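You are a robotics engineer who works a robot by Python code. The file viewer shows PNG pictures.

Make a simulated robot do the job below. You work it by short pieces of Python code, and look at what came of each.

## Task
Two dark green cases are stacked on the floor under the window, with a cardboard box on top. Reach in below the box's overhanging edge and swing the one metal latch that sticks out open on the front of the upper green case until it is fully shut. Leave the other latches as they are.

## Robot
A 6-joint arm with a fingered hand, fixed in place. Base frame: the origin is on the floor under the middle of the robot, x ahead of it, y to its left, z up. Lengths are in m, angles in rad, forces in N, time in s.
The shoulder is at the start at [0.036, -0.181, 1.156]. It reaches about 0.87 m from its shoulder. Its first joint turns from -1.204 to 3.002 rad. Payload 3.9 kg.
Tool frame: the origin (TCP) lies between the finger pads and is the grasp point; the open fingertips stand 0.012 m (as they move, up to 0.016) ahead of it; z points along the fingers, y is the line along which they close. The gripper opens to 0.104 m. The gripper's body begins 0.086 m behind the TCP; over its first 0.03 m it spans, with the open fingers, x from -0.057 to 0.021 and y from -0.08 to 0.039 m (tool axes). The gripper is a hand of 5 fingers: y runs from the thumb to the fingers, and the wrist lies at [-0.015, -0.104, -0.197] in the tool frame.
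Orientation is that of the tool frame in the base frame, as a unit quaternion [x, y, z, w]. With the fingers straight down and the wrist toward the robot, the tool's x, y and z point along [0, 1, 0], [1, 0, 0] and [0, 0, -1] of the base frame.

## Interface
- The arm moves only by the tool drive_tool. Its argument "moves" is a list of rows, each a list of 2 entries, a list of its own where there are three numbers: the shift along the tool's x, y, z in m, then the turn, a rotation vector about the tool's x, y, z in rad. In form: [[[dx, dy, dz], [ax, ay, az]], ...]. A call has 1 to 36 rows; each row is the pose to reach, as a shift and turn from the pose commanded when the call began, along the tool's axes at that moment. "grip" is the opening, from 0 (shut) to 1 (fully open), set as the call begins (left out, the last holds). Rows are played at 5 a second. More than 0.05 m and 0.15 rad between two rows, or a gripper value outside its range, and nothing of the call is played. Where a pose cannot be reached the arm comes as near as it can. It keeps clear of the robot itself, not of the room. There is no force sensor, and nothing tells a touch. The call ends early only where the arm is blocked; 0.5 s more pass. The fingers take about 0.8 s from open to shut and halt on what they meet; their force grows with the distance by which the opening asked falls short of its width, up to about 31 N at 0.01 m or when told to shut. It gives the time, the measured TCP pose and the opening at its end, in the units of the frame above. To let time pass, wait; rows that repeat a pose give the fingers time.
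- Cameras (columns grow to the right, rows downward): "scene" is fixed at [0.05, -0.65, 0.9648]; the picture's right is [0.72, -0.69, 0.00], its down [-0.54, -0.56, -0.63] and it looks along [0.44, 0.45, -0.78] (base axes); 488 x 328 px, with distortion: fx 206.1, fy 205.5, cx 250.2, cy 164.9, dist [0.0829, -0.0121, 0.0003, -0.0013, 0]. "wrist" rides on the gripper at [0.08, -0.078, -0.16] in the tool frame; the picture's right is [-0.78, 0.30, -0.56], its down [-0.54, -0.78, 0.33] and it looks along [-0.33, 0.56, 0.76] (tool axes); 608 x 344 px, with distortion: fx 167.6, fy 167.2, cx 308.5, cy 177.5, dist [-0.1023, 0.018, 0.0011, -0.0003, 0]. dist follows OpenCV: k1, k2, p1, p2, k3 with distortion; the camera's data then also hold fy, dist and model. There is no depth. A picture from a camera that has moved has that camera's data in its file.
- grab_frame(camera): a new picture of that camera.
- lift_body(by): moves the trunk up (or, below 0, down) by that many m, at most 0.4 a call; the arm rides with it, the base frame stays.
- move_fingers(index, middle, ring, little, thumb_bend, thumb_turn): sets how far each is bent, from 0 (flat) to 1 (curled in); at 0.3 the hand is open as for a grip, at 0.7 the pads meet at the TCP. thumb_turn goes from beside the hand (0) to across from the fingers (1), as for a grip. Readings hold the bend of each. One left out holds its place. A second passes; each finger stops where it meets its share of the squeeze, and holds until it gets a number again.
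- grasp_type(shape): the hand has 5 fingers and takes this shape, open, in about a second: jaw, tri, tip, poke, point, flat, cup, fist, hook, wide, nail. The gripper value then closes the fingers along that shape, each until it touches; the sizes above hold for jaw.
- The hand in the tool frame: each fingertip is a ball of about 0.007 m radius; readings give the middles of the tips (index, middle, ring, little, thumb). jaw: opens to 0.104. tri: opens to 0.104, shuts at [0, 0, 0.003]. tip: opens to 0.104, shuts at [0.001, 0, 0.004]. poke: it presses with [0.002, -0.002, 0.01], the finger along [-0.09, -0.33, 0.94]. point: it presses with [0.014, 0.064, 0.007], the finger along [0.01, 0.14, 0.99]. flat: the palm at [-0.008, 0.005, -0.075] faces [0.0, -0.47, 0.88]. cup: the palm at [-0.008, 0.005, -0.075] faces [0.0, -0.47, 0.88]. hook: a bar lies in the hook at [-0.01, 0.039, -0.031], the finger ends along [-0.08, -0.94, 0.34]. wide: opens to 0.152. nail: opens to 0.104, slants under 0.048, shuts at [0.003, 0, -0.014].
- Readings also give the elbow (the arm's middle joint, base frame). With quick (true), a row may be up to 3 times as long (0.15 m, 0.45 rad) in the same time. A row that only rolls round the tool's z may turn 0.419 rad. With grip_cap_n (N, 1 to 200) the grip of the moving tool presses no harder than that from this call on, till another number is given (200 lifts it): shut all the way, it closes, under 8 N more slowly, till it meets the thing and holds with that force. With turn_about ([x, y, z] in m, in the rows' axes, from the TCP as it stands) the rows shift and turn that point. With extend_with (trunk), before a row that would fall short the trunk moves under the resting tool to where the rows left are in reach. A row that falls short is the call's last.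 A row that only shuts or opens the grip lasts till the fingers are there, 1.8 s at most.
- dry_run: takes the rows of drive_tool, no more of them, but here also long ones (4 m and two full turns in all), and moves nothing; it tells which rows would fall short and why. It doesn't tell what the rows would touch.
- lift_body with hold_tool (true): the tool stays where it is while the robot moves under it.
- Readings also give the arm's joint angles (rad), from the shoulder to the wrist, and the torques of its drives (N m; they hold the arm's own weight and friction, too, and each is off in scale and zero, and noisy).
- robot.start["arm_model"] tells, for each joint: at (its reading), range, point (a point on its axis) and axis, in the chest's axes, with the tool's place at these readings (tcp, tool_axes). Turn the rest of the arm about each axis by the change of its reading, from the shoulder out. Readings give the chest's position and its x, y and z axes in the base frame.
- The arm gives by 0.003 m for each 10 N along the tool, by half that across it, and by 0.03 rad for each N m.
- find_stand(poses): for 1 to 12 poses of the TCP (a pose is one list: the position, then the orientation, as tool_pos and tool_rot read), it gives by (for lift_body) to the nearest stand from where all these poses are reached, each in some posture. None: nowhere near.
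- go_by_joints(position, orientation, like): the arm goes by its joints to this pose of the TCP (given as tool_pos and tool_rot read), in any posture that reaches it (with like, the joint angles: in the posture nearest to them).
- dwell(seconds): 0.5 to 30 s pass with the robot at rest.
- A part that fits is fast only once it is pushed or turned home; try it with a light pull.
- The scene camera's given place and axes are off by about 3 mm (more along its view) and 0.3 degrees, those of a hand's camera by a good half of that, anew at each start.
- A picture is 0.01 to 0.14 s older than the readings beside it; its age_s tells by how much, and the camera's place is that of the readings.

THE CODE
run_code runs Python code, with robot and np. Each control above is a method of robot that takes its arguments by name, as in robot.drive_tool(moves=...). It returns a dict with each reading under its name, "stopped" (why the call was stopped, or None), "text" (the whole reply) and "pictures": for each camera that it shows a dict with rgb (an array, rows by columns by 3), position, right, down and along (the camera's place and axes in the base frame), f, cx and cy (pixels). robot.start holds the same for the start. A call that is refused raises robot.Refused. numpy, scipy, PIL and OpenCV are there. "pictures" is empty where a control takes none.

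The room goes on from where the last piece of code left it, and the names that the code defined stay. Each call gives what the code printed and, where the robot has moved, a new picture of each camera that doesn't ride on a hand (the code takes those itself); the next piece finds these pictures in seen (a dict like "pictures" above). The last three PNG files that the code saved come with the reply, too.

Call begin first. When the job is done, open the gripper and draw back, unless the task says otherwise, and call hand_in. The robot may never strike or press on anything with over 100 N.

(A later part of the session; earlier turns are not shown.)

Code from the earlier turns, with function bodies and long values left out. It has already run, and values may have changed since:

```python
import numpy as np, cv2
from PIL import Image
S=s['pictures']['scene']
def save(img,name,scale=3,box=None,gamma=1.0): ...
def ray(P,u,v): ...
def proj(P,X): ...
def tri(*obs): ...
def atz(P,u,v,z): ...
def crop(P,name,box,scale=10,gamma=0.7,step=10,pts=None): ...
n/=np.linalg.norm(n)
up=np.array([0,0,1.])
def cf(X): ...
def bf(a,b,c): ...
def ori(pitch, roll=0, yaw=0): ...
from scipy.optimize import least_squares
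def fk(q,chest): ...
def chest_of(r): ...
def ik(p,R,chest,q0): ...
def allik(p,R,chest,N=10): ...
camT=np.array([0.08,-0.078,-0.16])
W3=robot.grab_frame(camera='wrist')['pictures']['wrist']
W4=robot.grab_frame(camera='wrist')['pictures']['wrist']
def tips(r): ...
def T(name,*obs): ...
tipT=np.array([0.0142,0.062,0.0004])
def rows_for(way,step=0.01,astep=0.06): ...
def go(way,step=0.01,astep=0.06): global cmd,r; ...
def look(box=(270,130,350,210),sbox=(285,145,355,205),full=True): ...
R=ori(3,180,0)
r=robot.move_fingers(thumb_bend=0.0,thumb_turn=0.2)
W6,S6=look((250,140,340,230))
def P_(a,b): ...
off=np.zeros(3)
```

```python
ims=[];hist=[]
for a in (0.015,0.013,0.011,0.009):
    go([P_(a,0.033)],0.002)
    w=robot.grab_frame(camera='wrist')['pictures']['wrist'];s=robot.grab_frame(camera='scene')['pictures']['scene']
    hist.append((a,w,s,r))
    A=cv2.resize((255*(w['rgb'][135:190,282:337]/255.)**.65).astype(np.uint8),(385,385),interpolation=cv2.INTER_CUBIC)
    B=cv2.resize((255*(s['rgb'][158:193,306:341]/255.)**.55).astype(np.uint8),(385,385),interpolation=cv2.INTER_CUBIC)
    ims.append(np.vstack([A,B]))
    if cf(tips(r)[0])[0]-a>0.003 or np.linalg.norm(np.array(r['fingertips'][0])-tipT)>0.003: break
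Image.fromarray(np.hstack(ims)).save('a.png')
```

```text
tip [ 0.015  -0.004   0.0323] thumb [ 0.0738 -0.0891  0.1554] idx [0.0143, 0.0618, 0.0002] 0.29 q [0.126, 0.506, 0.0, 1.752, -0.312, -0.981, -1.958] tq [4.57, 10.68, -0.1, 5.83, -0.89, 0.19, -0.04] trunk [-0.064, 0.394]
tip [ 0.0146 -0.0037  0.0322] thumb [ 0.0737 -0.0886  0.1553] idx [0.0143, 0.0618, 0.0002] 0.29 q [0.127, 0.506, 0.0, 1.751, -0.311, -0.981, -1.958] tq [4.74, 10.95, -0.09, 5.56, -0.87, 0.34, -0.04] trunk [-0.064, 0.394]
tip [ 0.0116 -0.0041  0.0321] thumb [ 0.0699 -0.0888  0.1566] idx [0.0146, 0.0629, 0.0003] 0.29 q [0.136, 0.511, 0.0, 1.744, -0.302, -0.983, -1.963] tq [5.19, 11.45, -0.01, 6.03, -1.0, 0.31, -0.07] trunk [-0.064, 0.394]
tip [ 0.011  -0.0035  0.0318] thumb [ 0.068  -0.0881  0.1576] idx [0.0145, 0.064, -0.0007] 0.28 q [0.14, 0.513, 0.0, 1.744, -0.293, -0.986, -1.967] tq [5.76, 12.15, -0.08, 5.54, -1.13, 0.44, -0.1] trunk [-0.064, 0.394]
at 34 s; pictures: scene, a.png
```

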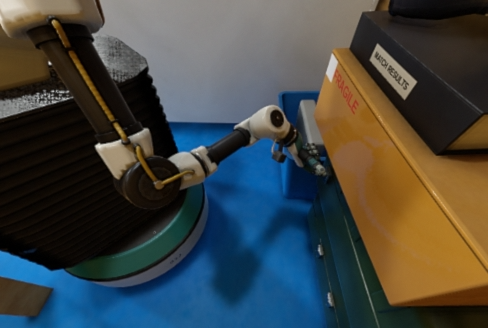

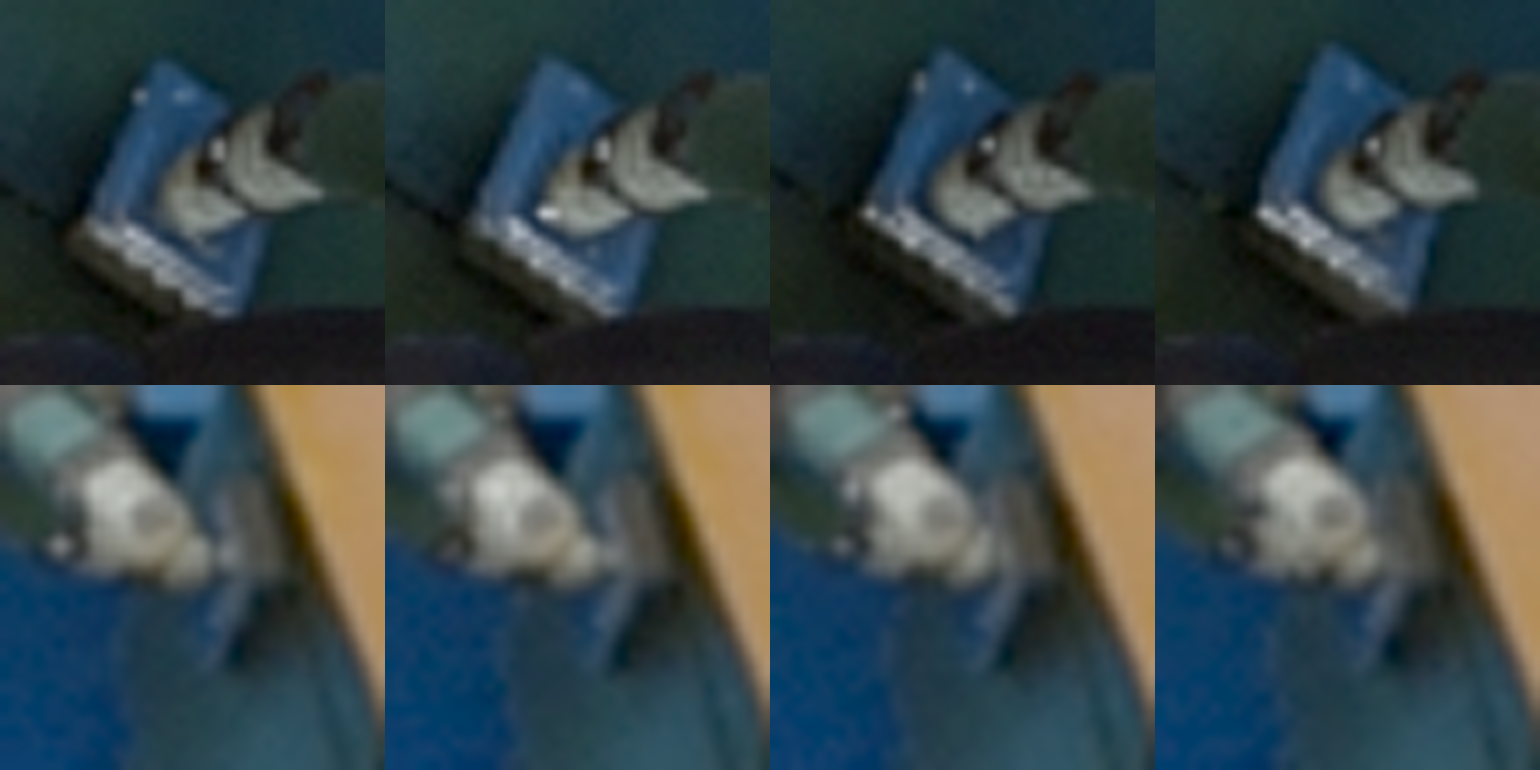

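```python
go([P_(0.03,0.033),P_(0.09,0.033)],0.006)
r=robot.move_fingers(thumb_bend=0.0,thumb_turn=0.7);r=robot.dwell(seconds=1.0)
go([((0.085,0.0,0.0),R)],0.008)
Wa,Sa=look((255,170,315,230),(305,155,345,195))
```

```text
tip [ 0.0893 -0.0021  0.034 ] thumb [ 0.1479 -0.0885  0.1575] idx [0.0129, 0.0621, 0.0001] 0.29 q [-0.038, 0.391, 0.0, 1.937, -0.456, -1.03, -1.934] tq [2.47, 7.09, -0.02, 5.91, -0.97, 0.3, -0.05] trunk [-0.064, 0.394]
tip [ 0.0829  0.0006 -0.0003] thumb [ 0.0945 -0.0329  0.1414] idx [0.0129, 0.0621, 0.0001] 0.29 q [0.0, 0.347, 0.0, 1.799, -0.51, -0.929, -1.904] tq [2.53, 6.92, -0.07, 6.12, -0.93, 0.3, 0.02] trunk [-0.064, 0.394]
at 41 s; pictures: scene, w.png, a.png, b.png
```

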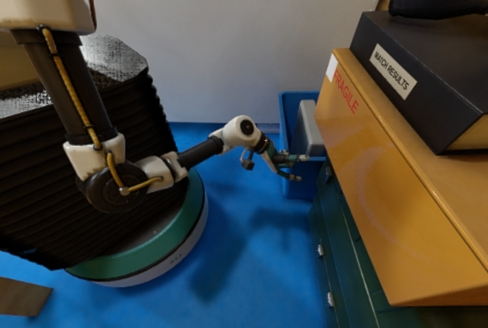

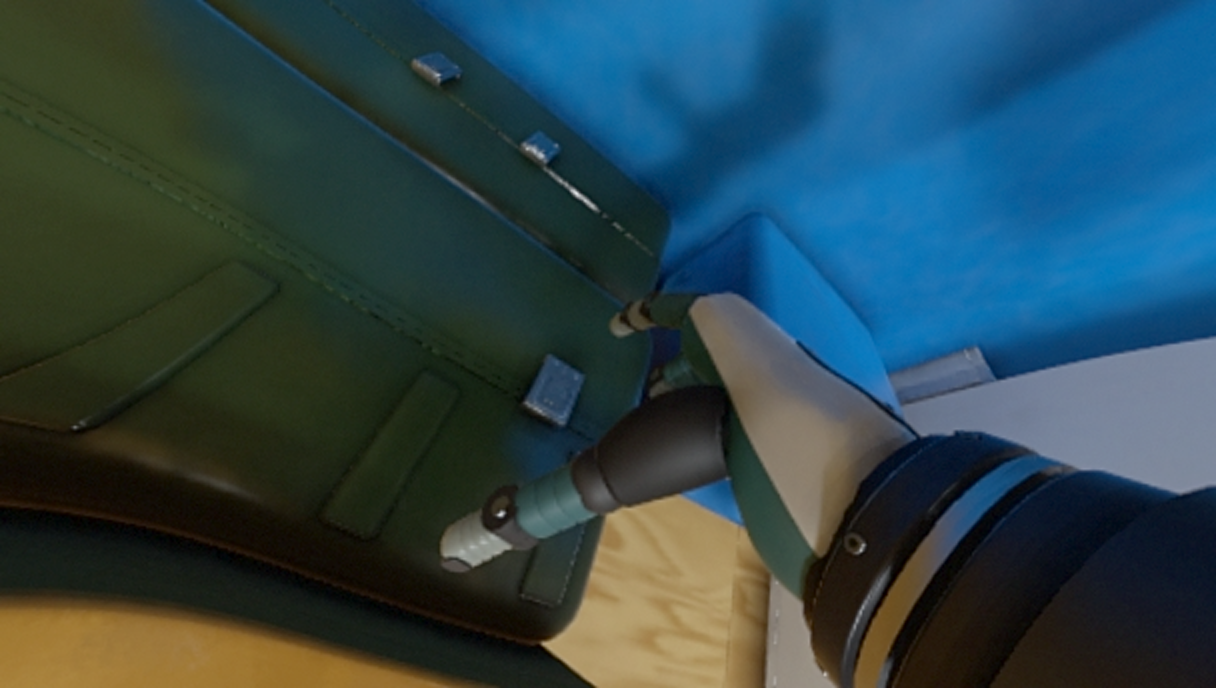

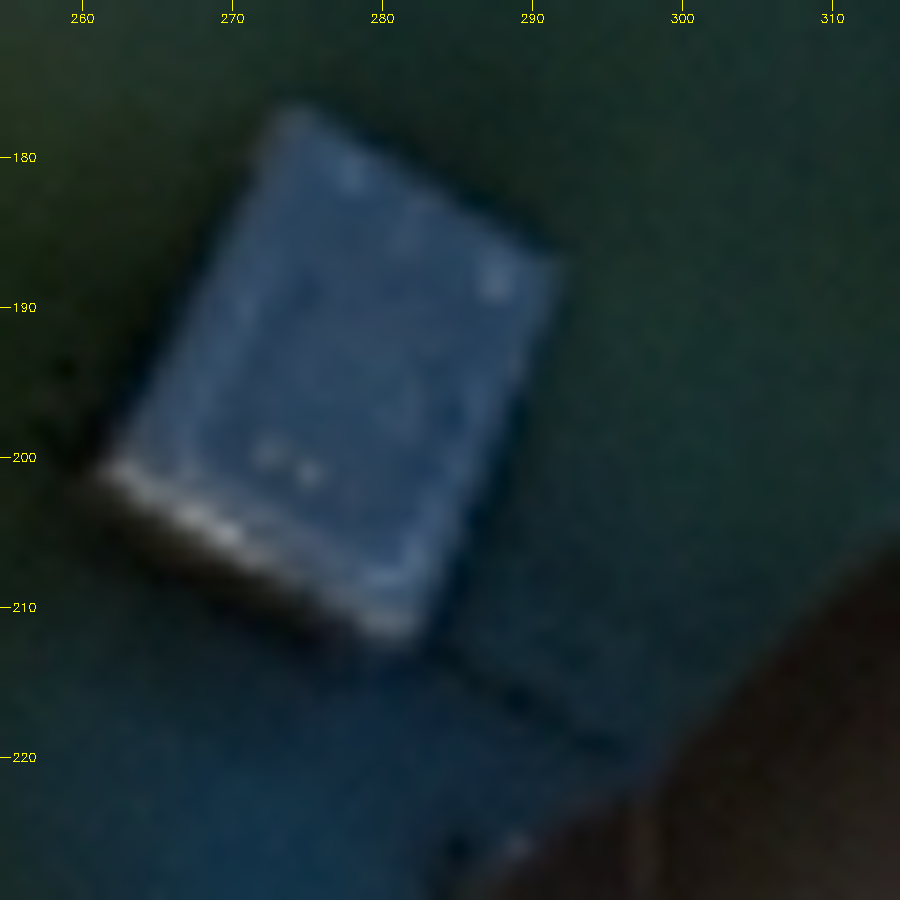

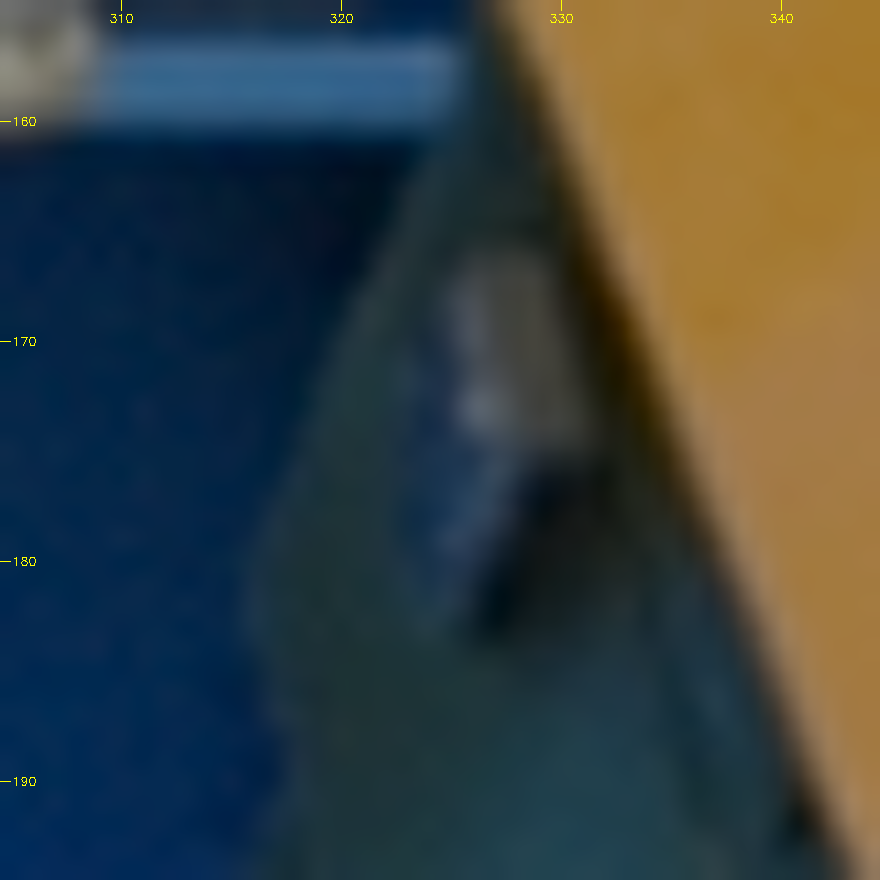

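```python
b=T('near bottom',(Sa,324.6,183.3),(Wa,274,176.6))
a=T('near top',(Sa,327.3,175),(Wa,262.3,200.6))
print(np.degrees(np.arctan2((a-b)@n,(a-b)@up)))
r=robot.move_fingers(thumb_bend=0.0,thumb_turn=0.7)
go([((0.085,-0.12,-0.02),R)],0.012)
Wb=robot.grab_frame(camera='wrist')['pictures']['wrist'];save(Wb['rgb'],'w.png',2,gamma=0.7)
print(proj(Wb,[a,b]))
go([((0.085,-0.24,-0.0),R)],0.012)
Wc=robot.grab_frame(camera='wrist')['pictures']['wrist'];save(Wc['rgb'],'w2.png',2,gamma=0.7)
```

```text
near bottom [ 0.4751 -0.5488  0.414 ] [ 0.0052 -0.0214  0.002 ] [0.001, 0.001]
near top [ 0.4707 -0.5459  0.4618] [ 0.0103 -0.0225  0.0498] [0.0001, 0.0001]
6.150693597900918
tip [ 0.0843 -0.1209 -0.0174] thumb [ 0.0959 -0.1544  0.1243] idx [0.0129, 0.0621, 0.0001] 0.29 q [-0.33, 0.709, 0.0, 1.724, -0.541, -0.728, -1.386] tq [-0.45, 10.79, -0.15, 3.83, -0.53, -0.08, 0.0] trunk [-0.064, 0.394]
[[321.78656848 245.42865167]
 [326.36584413 220.11060628]]
tip [ 0.0843 -0.2376  0.0008] thumb [ 0.0951 -0.2712  0.1426] idx [0.0129, 0.0621, 0.0001] 0.29 q [-0.974, 1.351, 0.0, 1.609, -0.826, -0.777, -0.248] tq [-0.98, 3.13, -0.02, 0.29, 0.03, -0.73, -0.01] trunk [-0.064, 0.394]
at 48 s; pictures: scene, w.png, w2.png
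```

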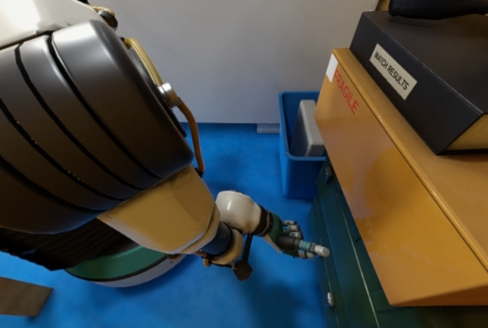

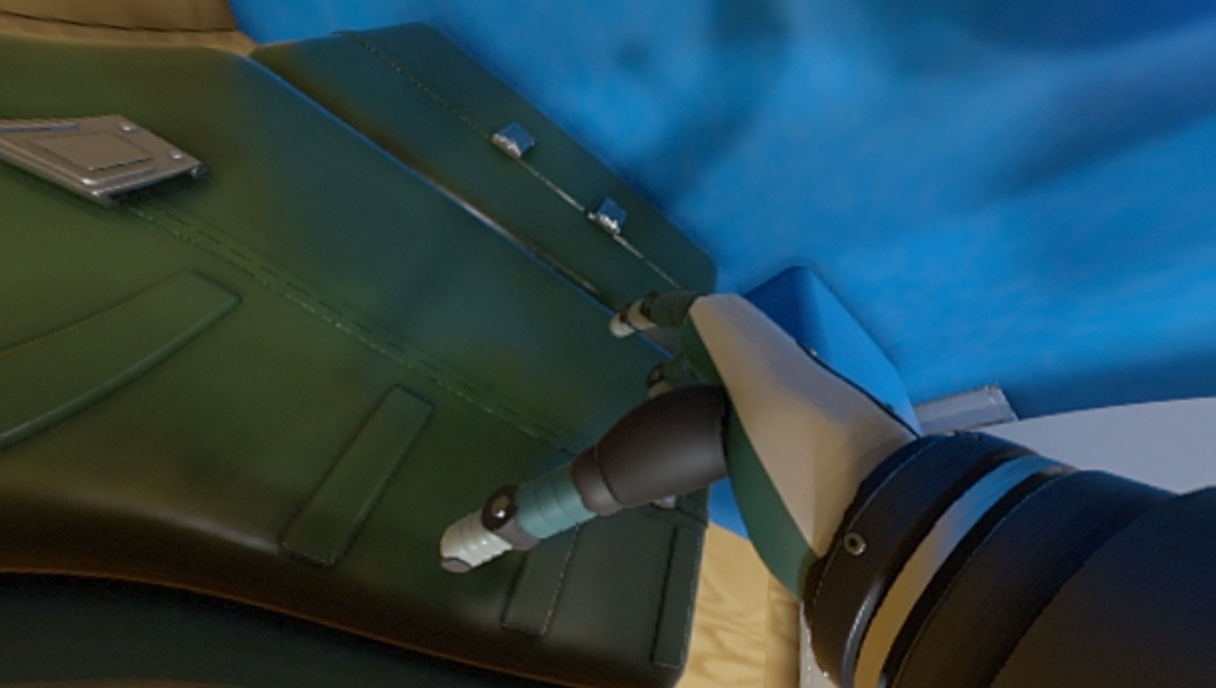

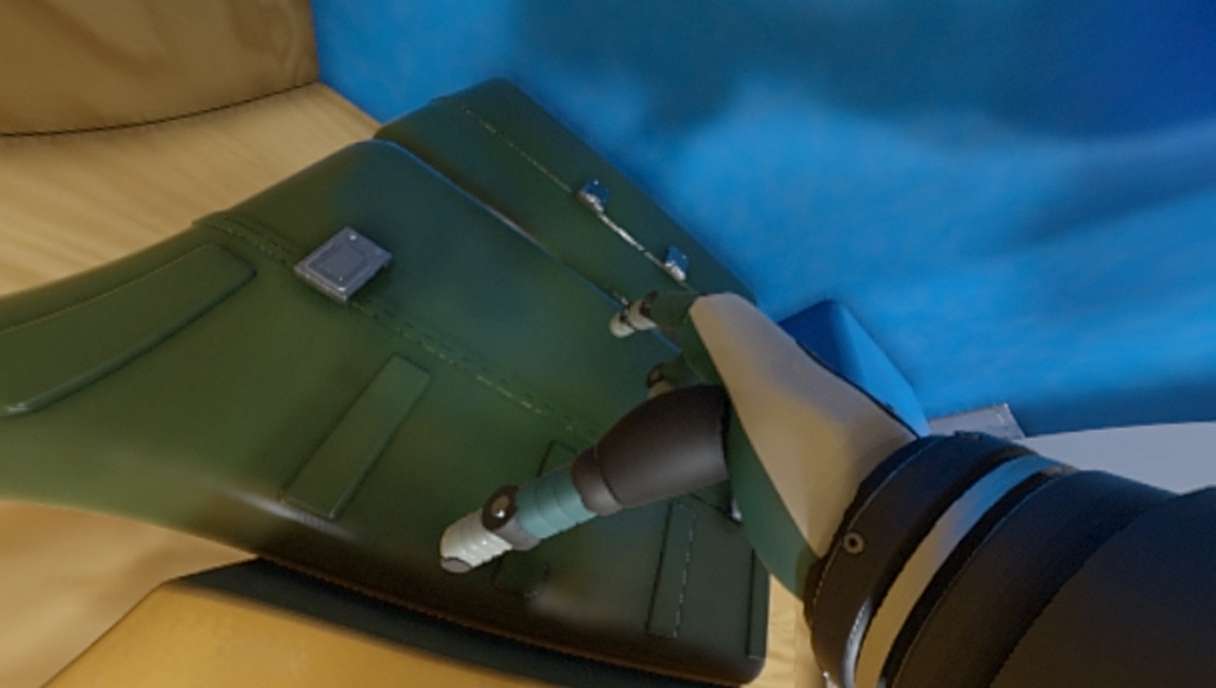

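```python
crop(Wb,'a.png',(0,45,115,115),8)
crop(Wc,'b.png',(140,105,205,160),14)
go([((0.095,0.0,0.02),R)],0.012)
Wd=robot.grab_frame(camera='wrist')['pictures']['wrist']
R2=ori(3,180,-30)
rows,_=rows_for([((0.11,0.06,0.03),R2)],0.012);print(robot.dry_run(moves=rows)['text'])
q,e=ik(bf(0.11,0.06,0.03)-R2.apply(tipT),R2,chest_of(r),r['joint angles']);print(q.round(2),e,cf(fk(q,chest_of(r))[2]))
```

```text
tip [0.0931 0.0007 0.0207] thumb [ 0.1041 -0.0328  0.1625] idx [0.0129, 0.0621, 0.0001] 0.29 q [-0.031, 0.358, 0.0, 1.908, -0.483, -0.998, -1.936] tq [1.59, 7.38, -0.04, 6.07, -1.01, 0.34, 0.03] trunk [-0.064, 0.394]
would fall short: row 6, 7, 8, 9 (row 6: the arm would meet the robot's body; short by 0.006 m and 0.052 rad; another posture of the arm reaches the last pose; with extend_with the robot looks for a place from which the rows are in reach)
fingertips at the last pose, as now bent (base frame): [[0.46, -0.417, 0.442], [0.47, -0.36, 0.514], [0.483, -0.35, 0.517], [0.493, -0.343, 0.518], [0.426, -0.416, 0.584]]
[ 0.39  0.02  0.    1.62 -0.83 -1.4  -1.76] 2.6272163181108327e-11 [[ 0.5716  0.0272  0.5117]
 [ 0.5218 -0.0215  0.5118]
 [ 0.5214 -0.0238  0.4126]
 [ 0.4996 -0.0079  0.1805]
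 [ 0.4308  0.0617  0.1537]
 [ 0.2588  0.1796  0.2065]
 [ 0.2223  0.1586  0.1712]]
at 53 s; pictures: scene, a.png, b.png
```

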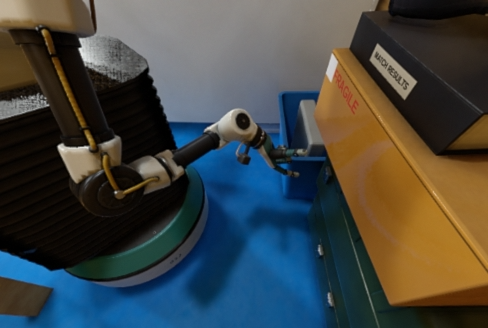

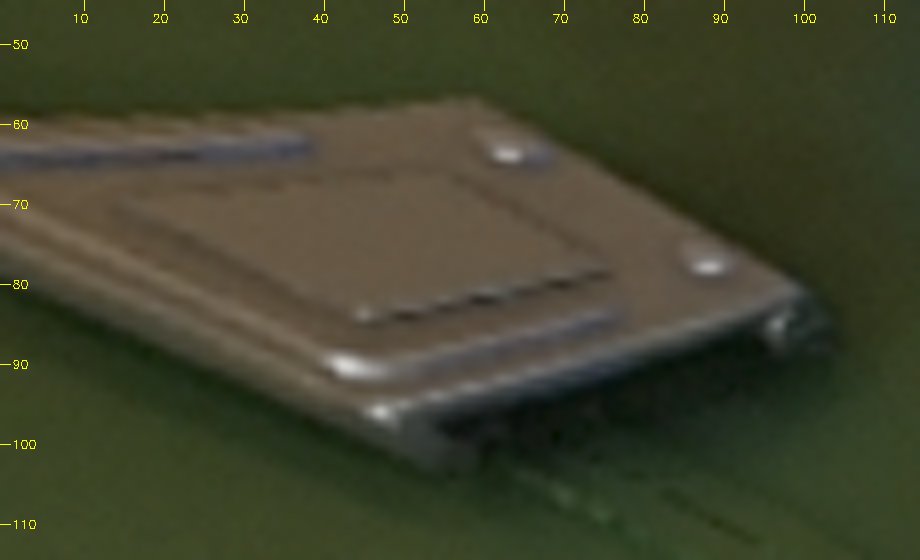

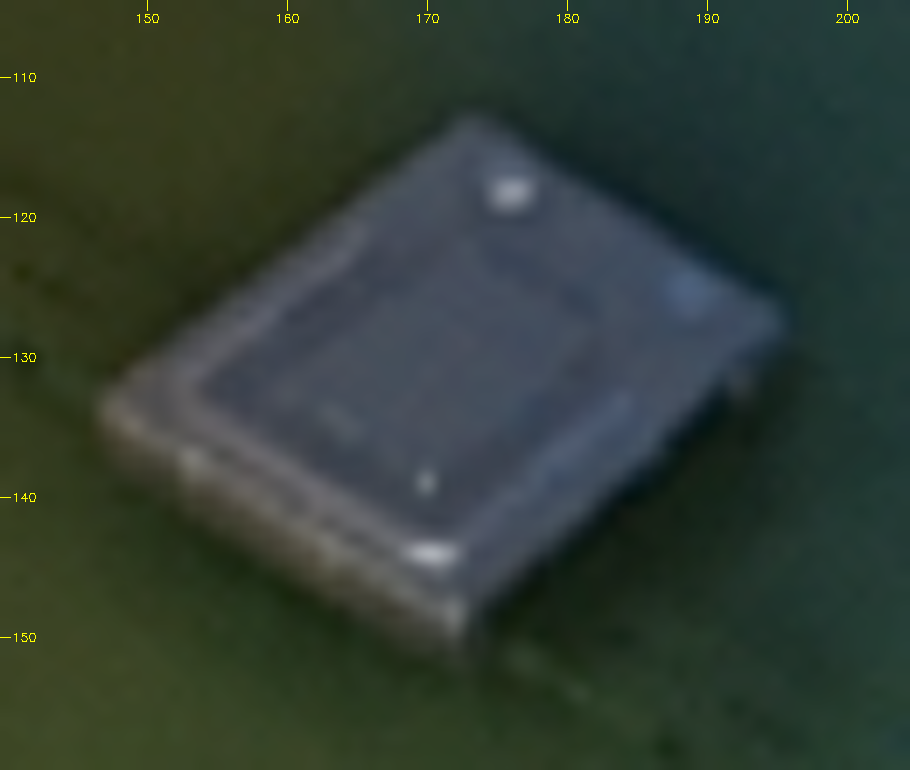

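```python
rb1=T('ref bottom near',(Wb,58.5,56.6),(Wc,173.3,112.5),(W3,102.7,51.3))
rb2=T('ref bottom far',(Wb,98.7,80),(Wc,195.5,126.5),(W3,123.7,64.5))
rt2=T('ref top far',(Wb,46.3,95.3),(Wc,171.7,147.7),(W3,97.3,72))
rt1=T('ref top near',(Wc,146.7,133),(W3,69.3,55.5))
for a,b in ((rt1,rb1),(rt2,rb2)): print(np.degrees(np.arctan2((a-b)@n,(a-b)@up)),np.linalg.norm(a-b))
ch=chest_of(r);q=np.array(r['joint angles'])
for dq in (-0.9,-0.5,0,0.5,0.9):
    q2=q.copy();q2[6]+=dq;p,Rm,_=fk(q2,ch)
    print(dq,'tip',cf(p+Rm@tipT),'cam',cf(p+Rm@camT),'thumb',cf(p+Rm@np.array(r['fingertips'][4])))
```

```text
ref bottom near [ 0.1838 -0.8377  0.4141] [ 0.0028 -0.4317  0.0021] [0.0007, 0.0007, 0.0014]
ref bottom far [ 0.2076 -0.8114  0.4149] [ 0.0049 -0.3963  0.0029] [0.0005, 0.0007, 0.0013]
ref top far [ 0.2078 -0.8132  0.4604] [ 0.0035 -0.3974  0.0484] [0.0006, 0.0004, 0.0009]
ref top near [ 0.1834 -0.8351  0.4618] [ 0.0049 -0.4301  0.0498] [0.0005, 0.0005]
2.564725687919729 0.047772481618605464
-1.7942764190003875 0.0455360296907844
-0.9 tip [0.0769 0.0025 0.0454] cam [ 0.2012 -0.0265  0.228 ] thumb [0.0971 0.0623 0.1767]
-0.5 tip [ 0.0848 -0.0007  0.0358] cam [ 0.2194 -0.0513  0.2061] thumb [0.0946 0.02   0.1797]
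0 tip [0.0949 0.0023 0.0237] cam [ 0.2484 -0.0637  0.1711] thumb [ 0.1064 -0.0296  0.1654]
0.5 tip [0.1028 0.0126 0.0142] cam [ 0.2776 -0.0527  0.136 ] thumb [ 0.1319 -0.0642  0.1346]
0.9 tip [0.1062 0.0243 0.0101] cam [ 0.2963 -0.0288  0.1135] thumb [ 0.1581 -0.0752  0.103 ]
at 53 s; pictures: none, as the robot has not moved
```

```python
R2=ori(3,180,45)
way=[((0.10,-0.03,0.0),R2)]
rows,new=rows_for(way,0.012);print(robot.dry_run(moves=rows)['text'])
q,e=ik(new[0],R2,chest_of(r),r['joint angles']);print(q.round(2),e,cf(fk(q,chest_of(r))[2]),cf(new[0]+R2.apply(camT)))
if e<1e-3 and q[1]<1.1:
    go(way,0.012);r=robot.dwell(seconds=0.7)
    We=robot.grab_frame(camera='wrist')['pictures']['wrist'];save(We['rgb'],'w.png',2,gamma=0.7)
    c=proj(We,bf(0.005,-0.004,0.025))[0].astype(int)
    crop(We,'a.png',(c[0]-28,c[1]-28,c[0]+28,c[1]+28),16,gamma=0.6)
```

```text
every row is in reach
fingertips at the last pose, as now bent (base frame): [[0.402, -0.488, 0.413], [0.349, -0.463, 0.484], [0.343, -0.448, 0.488], [0.339, -0.436, 0.488], [0.392, -0.519, 0.554]]
[-0.56  1.24  0.    1.59 -1.82 -0.26 -0.08] 5.790404218376191e-09 [[ 0.5716  0.0272  0.5117]
 [ 0.5218 -0.0215  0.5117]
 [ 0.473  -0.1059  0.4935]
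 [ 0.3469 -0.2909  0.4264]
 [ 0.2938 -0.2752  0.3413]
 [ 0.254  -0.1427  0.1766]
 [ 0.2243 -0.1129  0.1412]] [ 0.1616 -0.1846  0.1482]
at 53 s; pictures: scene
```

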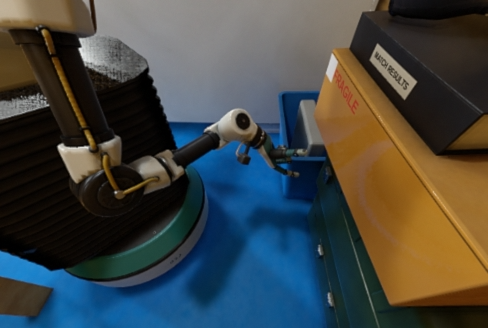

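```python
for pitch,yaw,tp in [(3,35,(0.10,0,0)),(3,40,(0.10,0.01,0.0)),(-8,40,(0.10,0.0,0.0)),(-8,45,(0.10,0.0,0.0)),(-8,55,(0.09,0.03,0.0)),(3,45,(0.1,0,-0.03))]:
    R2=ori(pitch,180,yaw);p=bf(*tp)-R2.apply(tipT)
    q,e=ik(p,R2,chest_of(r),r['joint angles']);pts=cf(fk(q,chest_of(r))[2])
    print(pitch,yaw,q.round(2),round(e,4),'elb',pts[3],'wr',pts[6],'cam',cf(p+R2.apply(camT)),'th',cf(p+R2.apply(r['fingertips'][4])))
```

```text
3 35 [-0.36  0.76  0.    1.8  -0.46 -0.32 -1.81] 0.0 elb [ 0.4587 -0.2839  0.3179] wr [ 0.2368 -0.0601  0.1412] cam [ 0.1875 -0.1416  0.1482] th [ 0.0905 -0.0324  0.1418]
3 40 [-0.36  0.78  0.    1.79 -0.39 -0.25 -1.91] 0.0 elb [ 0.4527 -0.2848  0.3212] wr [ 0.231  -0.0618  0.1412] cam [ 0.1748 -0.1387  0.1482] th [ 0.0877 -0.0215  0.1418]
-8 40 [-0.39  0.95  0.    1.56 -1.92 -0.3  -0.21] 0.0 elb [ 0.411  -0.2925  0.3546] wr [ 0.2496 -0.0874  0.1106] cam [ 0.1943 -0.165   0.1163] th [ 0.1083 -0.0487  0.1371]
-8 45 [-0.4   1.03  0.    1.54 -2.16 -0.31  0.06] 0.0 elb [ 0.3909 -0.2929  0.3717] wr [ 0.2414 -0.1001  0.1106] cam [ 0.1796 -0.1726  0.1163] th [ 0.104  -0.0492  0.1371]
-8 55 [-0.32  0.78  0.    1.71  0.38  0.12 -2.84] 0.0007 elb [ 0.4495 -0.2798  0.3156] wr [ 0.2115 -0.0931  0.1102] cam [ 0.1384 -0.1538  0.1163] th [ 0.0854 -0.0192  0.1371]
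3 45 [-0.32  0.73  0.    1.68 -0.22 -0.1  -2.18] 0.0 elb [ 0.4617 -0.2764  0.3073] wr [ 0.2243 -0.0829  0.1112] cam [ 0.1616 -0.1546  0.1182] th [ 0.085  -0.0303  0.1118]
at 53 s; pictures: none, as the robot has not moved
```

```python
R2=ori(3,180,35)
go([((0.10,0,0),R2)],0.012);r=robot.dwell(seconds=0.7)
We=robot.grab_frame(camera='wrist')['pictures']['wrist'];save(We['rgb'],'w.png',2,gamma=0.7)
c=proj(We,bf(0.005,-0.004,0.025))[0].astype(int)
crop(We,'a.png',(c[0]-28,c[1]-28,c[0]+28,c[1]+28),16,gamma=0.6)
c=proj(Wd,bf(0.005,-0.004,0.025))[0].astype(int)
crop(Wd,'b.png',(c[0]-28,c[1]-28,c[0]+28,c[1]+28),16,gamma=0.6)
```

```text
tip [ 0.0996 -0.      0.0007] thumb [ 0.0891 -0.0334  0.1425] idx [0.0129, 0.0621, 0.0001] 0.29 q [-0.363, 0.77, 0.0, 1.812, -0.461, -0.326, -1.81] tq [-0.63, 10.22, -0.1, 4.36, -0.48, 0.25, 0.01] trunk [-0.064, 0.394]
at 57 s; pictures: scene, w.png, a.png, b.png
```

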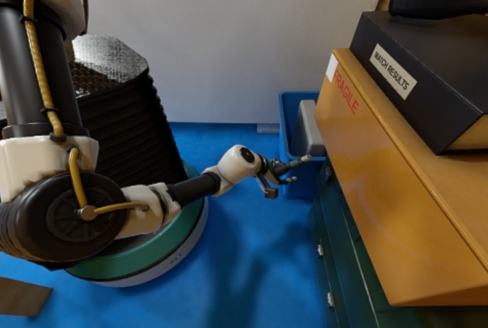

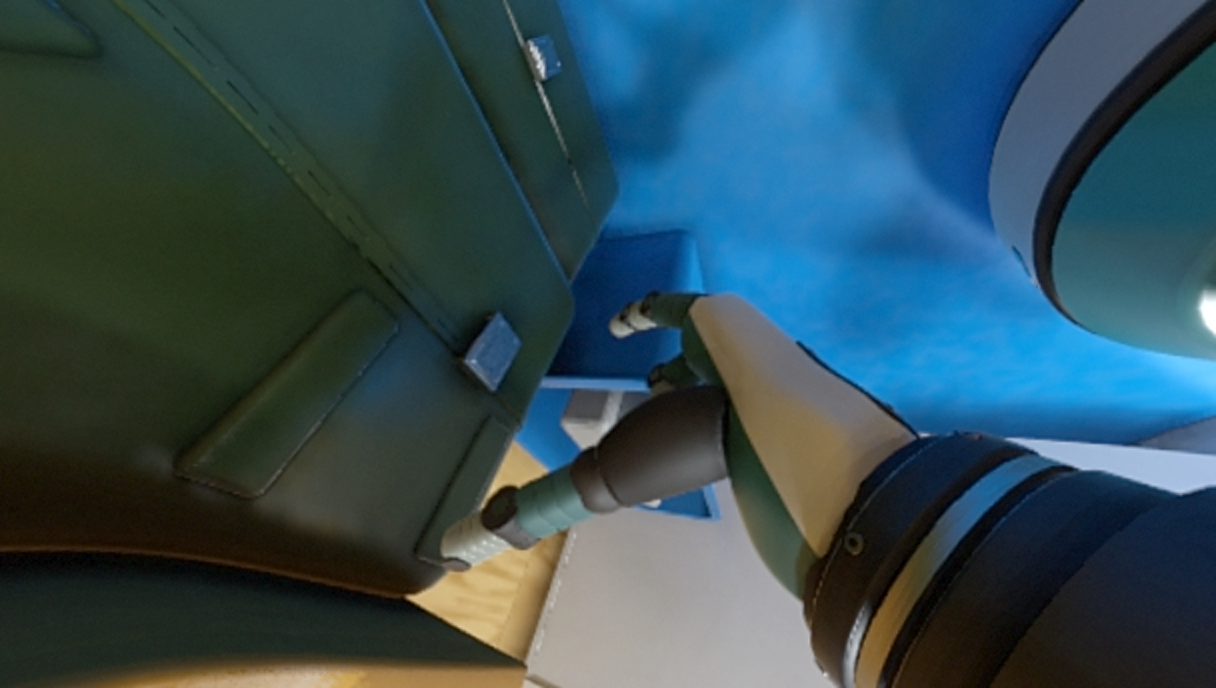

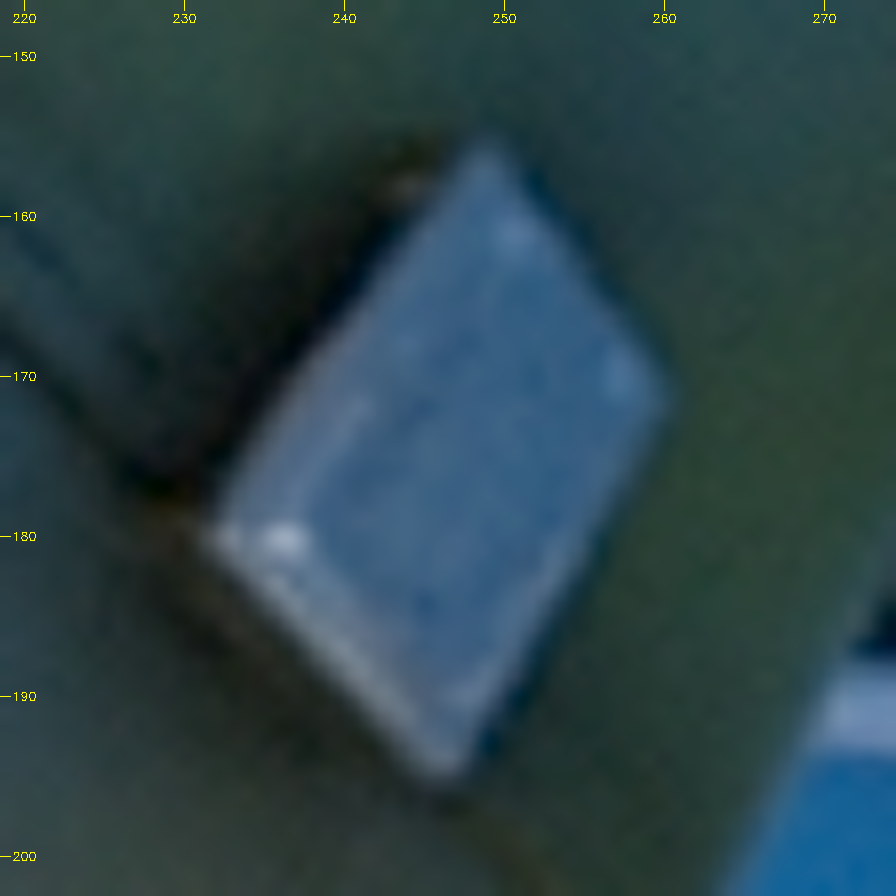

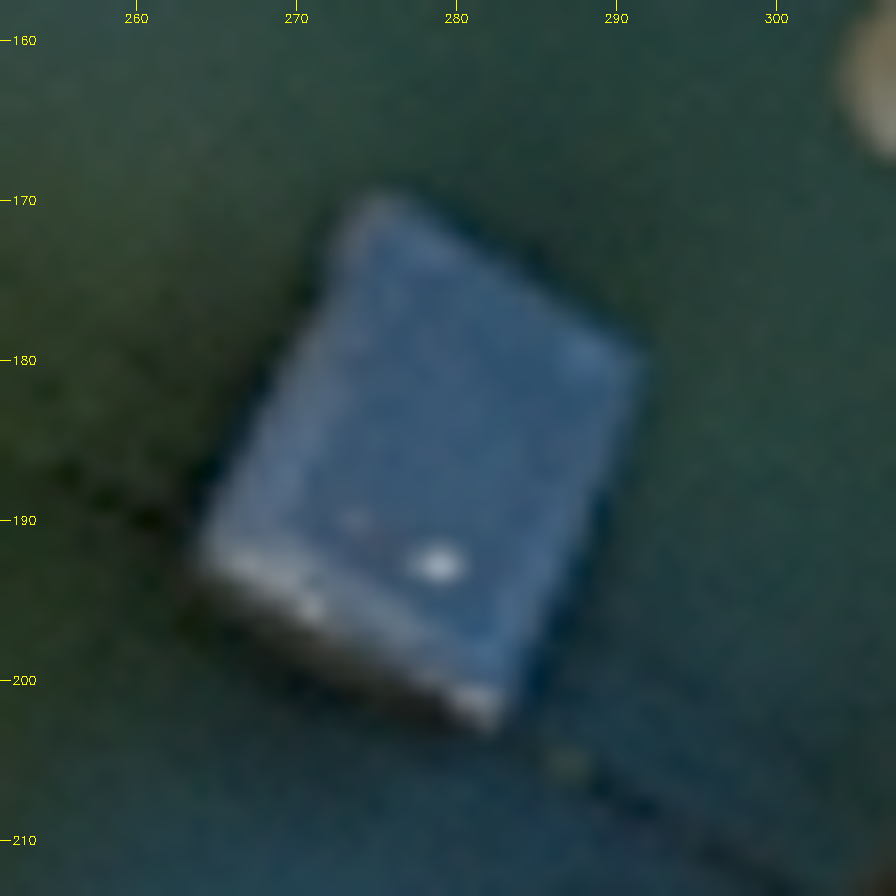

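```python
def fit(obs,x0):
    # corners: bottom near, bottom far, top far, top near
    def corners(x):
        n0,t0,z0,w,L,th=x
        return np.array([bf(n0+L*s*np.sin(th),t0+k*w/2,z0+L*s*np.cos(th)) for k,s in ((-1,0),(1,0),(1,1),(-1,1))])
    def f(x):
        C=corners(x[:6]);res=[]
        for j,(P,px) in enumerate(obs):
            d=x[6+2*j:8+2*j];pr=proj(P,C)+d
            for i,p in enumerate(px):
                if p is not None: res+=list(pr[i]-p)
            res+=list(d*0.3)
        return np.array(res)
    s=least_squares(f,np.r_[x0,np.zeros(2*len(obs))],x_scale=np.r_[[.001]*5,.02,np.ones(2*len(obs))])
    cov=np.linalg.inv(s.jac.T@s.jac)*0.4**2
    print(s.x[:5].round(4),'tilt',np.degrees(s.x[5]).round(1),'+-',np.degrees(np.sqrt(cov[5,5])).round(1),'rms',np.sqrt((s.fun**2).mean()).round(2))
fit([(We,[(249,154.7),(260.8,171.2),(246.5,195.8),(231.2,180)]),(Wd,[(275.3,168.8),(292,179.5),(282.3,203),(264,192)]),(Wa,[(274.3,176),(292,187),(281.6,212.7),(261.5,201)])],[0.005,-0.004,0.002,0.036,0.047,0])
fit([(Wb,[(58.5,56.6),(98.7,80),(46.3,95.3),None]),(Wc,[(173.3,112.3),(195.7,126.5),(171.7,147.9),(146.5,133)]),(W3,[(102.7,51.3),(123.7,64.5),(97.3,72),(69.3,55.5)])],[0.005,-0.41,0.002,0.036,0.047,0])
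```

```text
[ 0.0037 -0.0045 -0.001   0.0361  0.0497] tilt 0.1 +- 1.0 rms 0.15
[ 0.0015 -0.4155  0.0006  0.0346  0.047 ] tilt -0.1 +- 0.5 rms 0.2
at 57 s; pictures: none, as the robot has not moved
```

```python
go([((0.12,-0.02,0.01),R),((0.18,-0.04,0.03),R)],0.012)
r=robot.grasp_type(shape='jaw');r=robot.dwell(seconds=3);print(r['text']);print(cf(tips(r)))
Wf=robot.grab_frame(camera='wrist')['pictures']['wrist'];Sf=robot.grab_frame(camera='scene')['pictures']['scene']
save(Wf['rgb'],'w.png',2,gamma=0.7)
save(np.hstack([S['rgb'][:,260:],Sf['rgb'][:,260:],np.clip(3*np.abs(S['rgb'].astype(int)-Sf['rgb'])[:,260:],0,255)]),'a.png',2,gamma=0.7)
```

```text
tip [ 0.1792 -0.0401  0.0316] thumb [ 0.1893 -0.0733  0.1735] idx [0.0129, 0.0621, 0.0001] 0.29 q [-0.328, 0.316, 0.0, 2.103, -0.628, -0.963, -1.815] tq [-1.38, 4.23, -0.16, 5.94, -0.98, 0.25, -0.05] trunk [-0.064, 0.394]
time_s: 64.2
tool_pos: [0.3515, -0.4308, 0.5057]
tool_rot: [-0.275, 0.671, -0.637, 0.261]
width: 0.1039
shape: jaw
bend: [0.3, 0.3, 0.31, 0.31, 0.33, 0.97]
fingertips: [[0.0068, 0.0581, 0.0033], [-0.0104, 0.0588, 0.0039], [-0.0272, 0.0585, -0.0005], [-0.0426, 0.0569, -0.0189], [0.0003, -0.0596, 0.0012]]
joint angles: [-0.33, 0.314, 0.0, 2.103, -0.63, -0.963, -1.815]
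joint torques: [-1.83, 4.6, -0.02, 6.22, -0.92, 0.21, 0.01]
elbow: [-0.0759, -0.2819, 0.6699]
trunk travel left (down, up): [-0.064, 0.394]
chest position: [0.0755, -0.0024, 0.9384]
chest axes: [[0.9203, 0.001, -0.3912], [0.0, 1.0, 0.0027], [0.3912, -0.0025, 0.9203]]
[[ 1.757e-01 -3.390e-02  3.550e-02]
 [ 1.751e-01 -1.670e-02  3.480e-02]
 [ 1.796e-01  1.000e-04  3.530e-02]
 [ 1.979e-01  1.550e-02  3.790e-02]
 [ 1.717e-01 -2.730e-02  1.532e-01]]
at 64 s; pictures: scene, w.png, a.png
```

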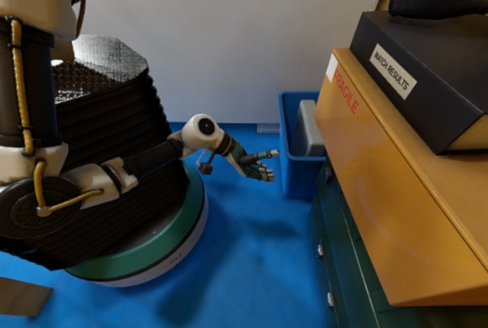

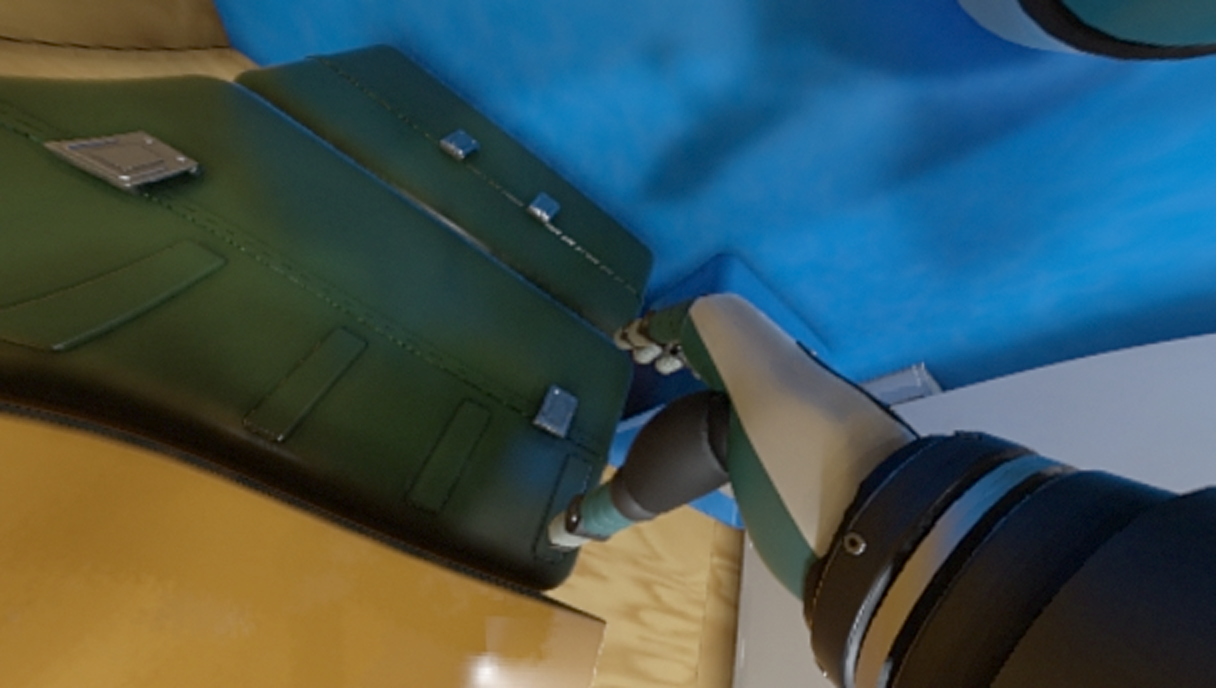

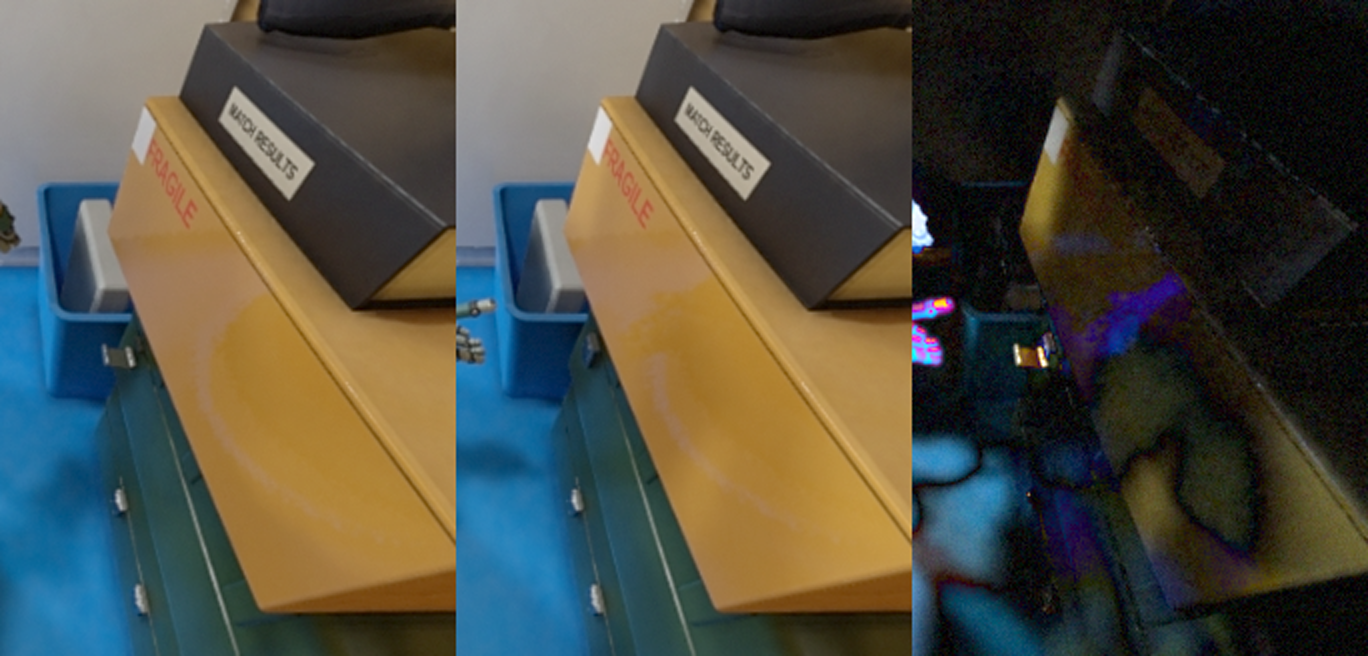

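Request:
hand_in()

```text
Handed in.
```

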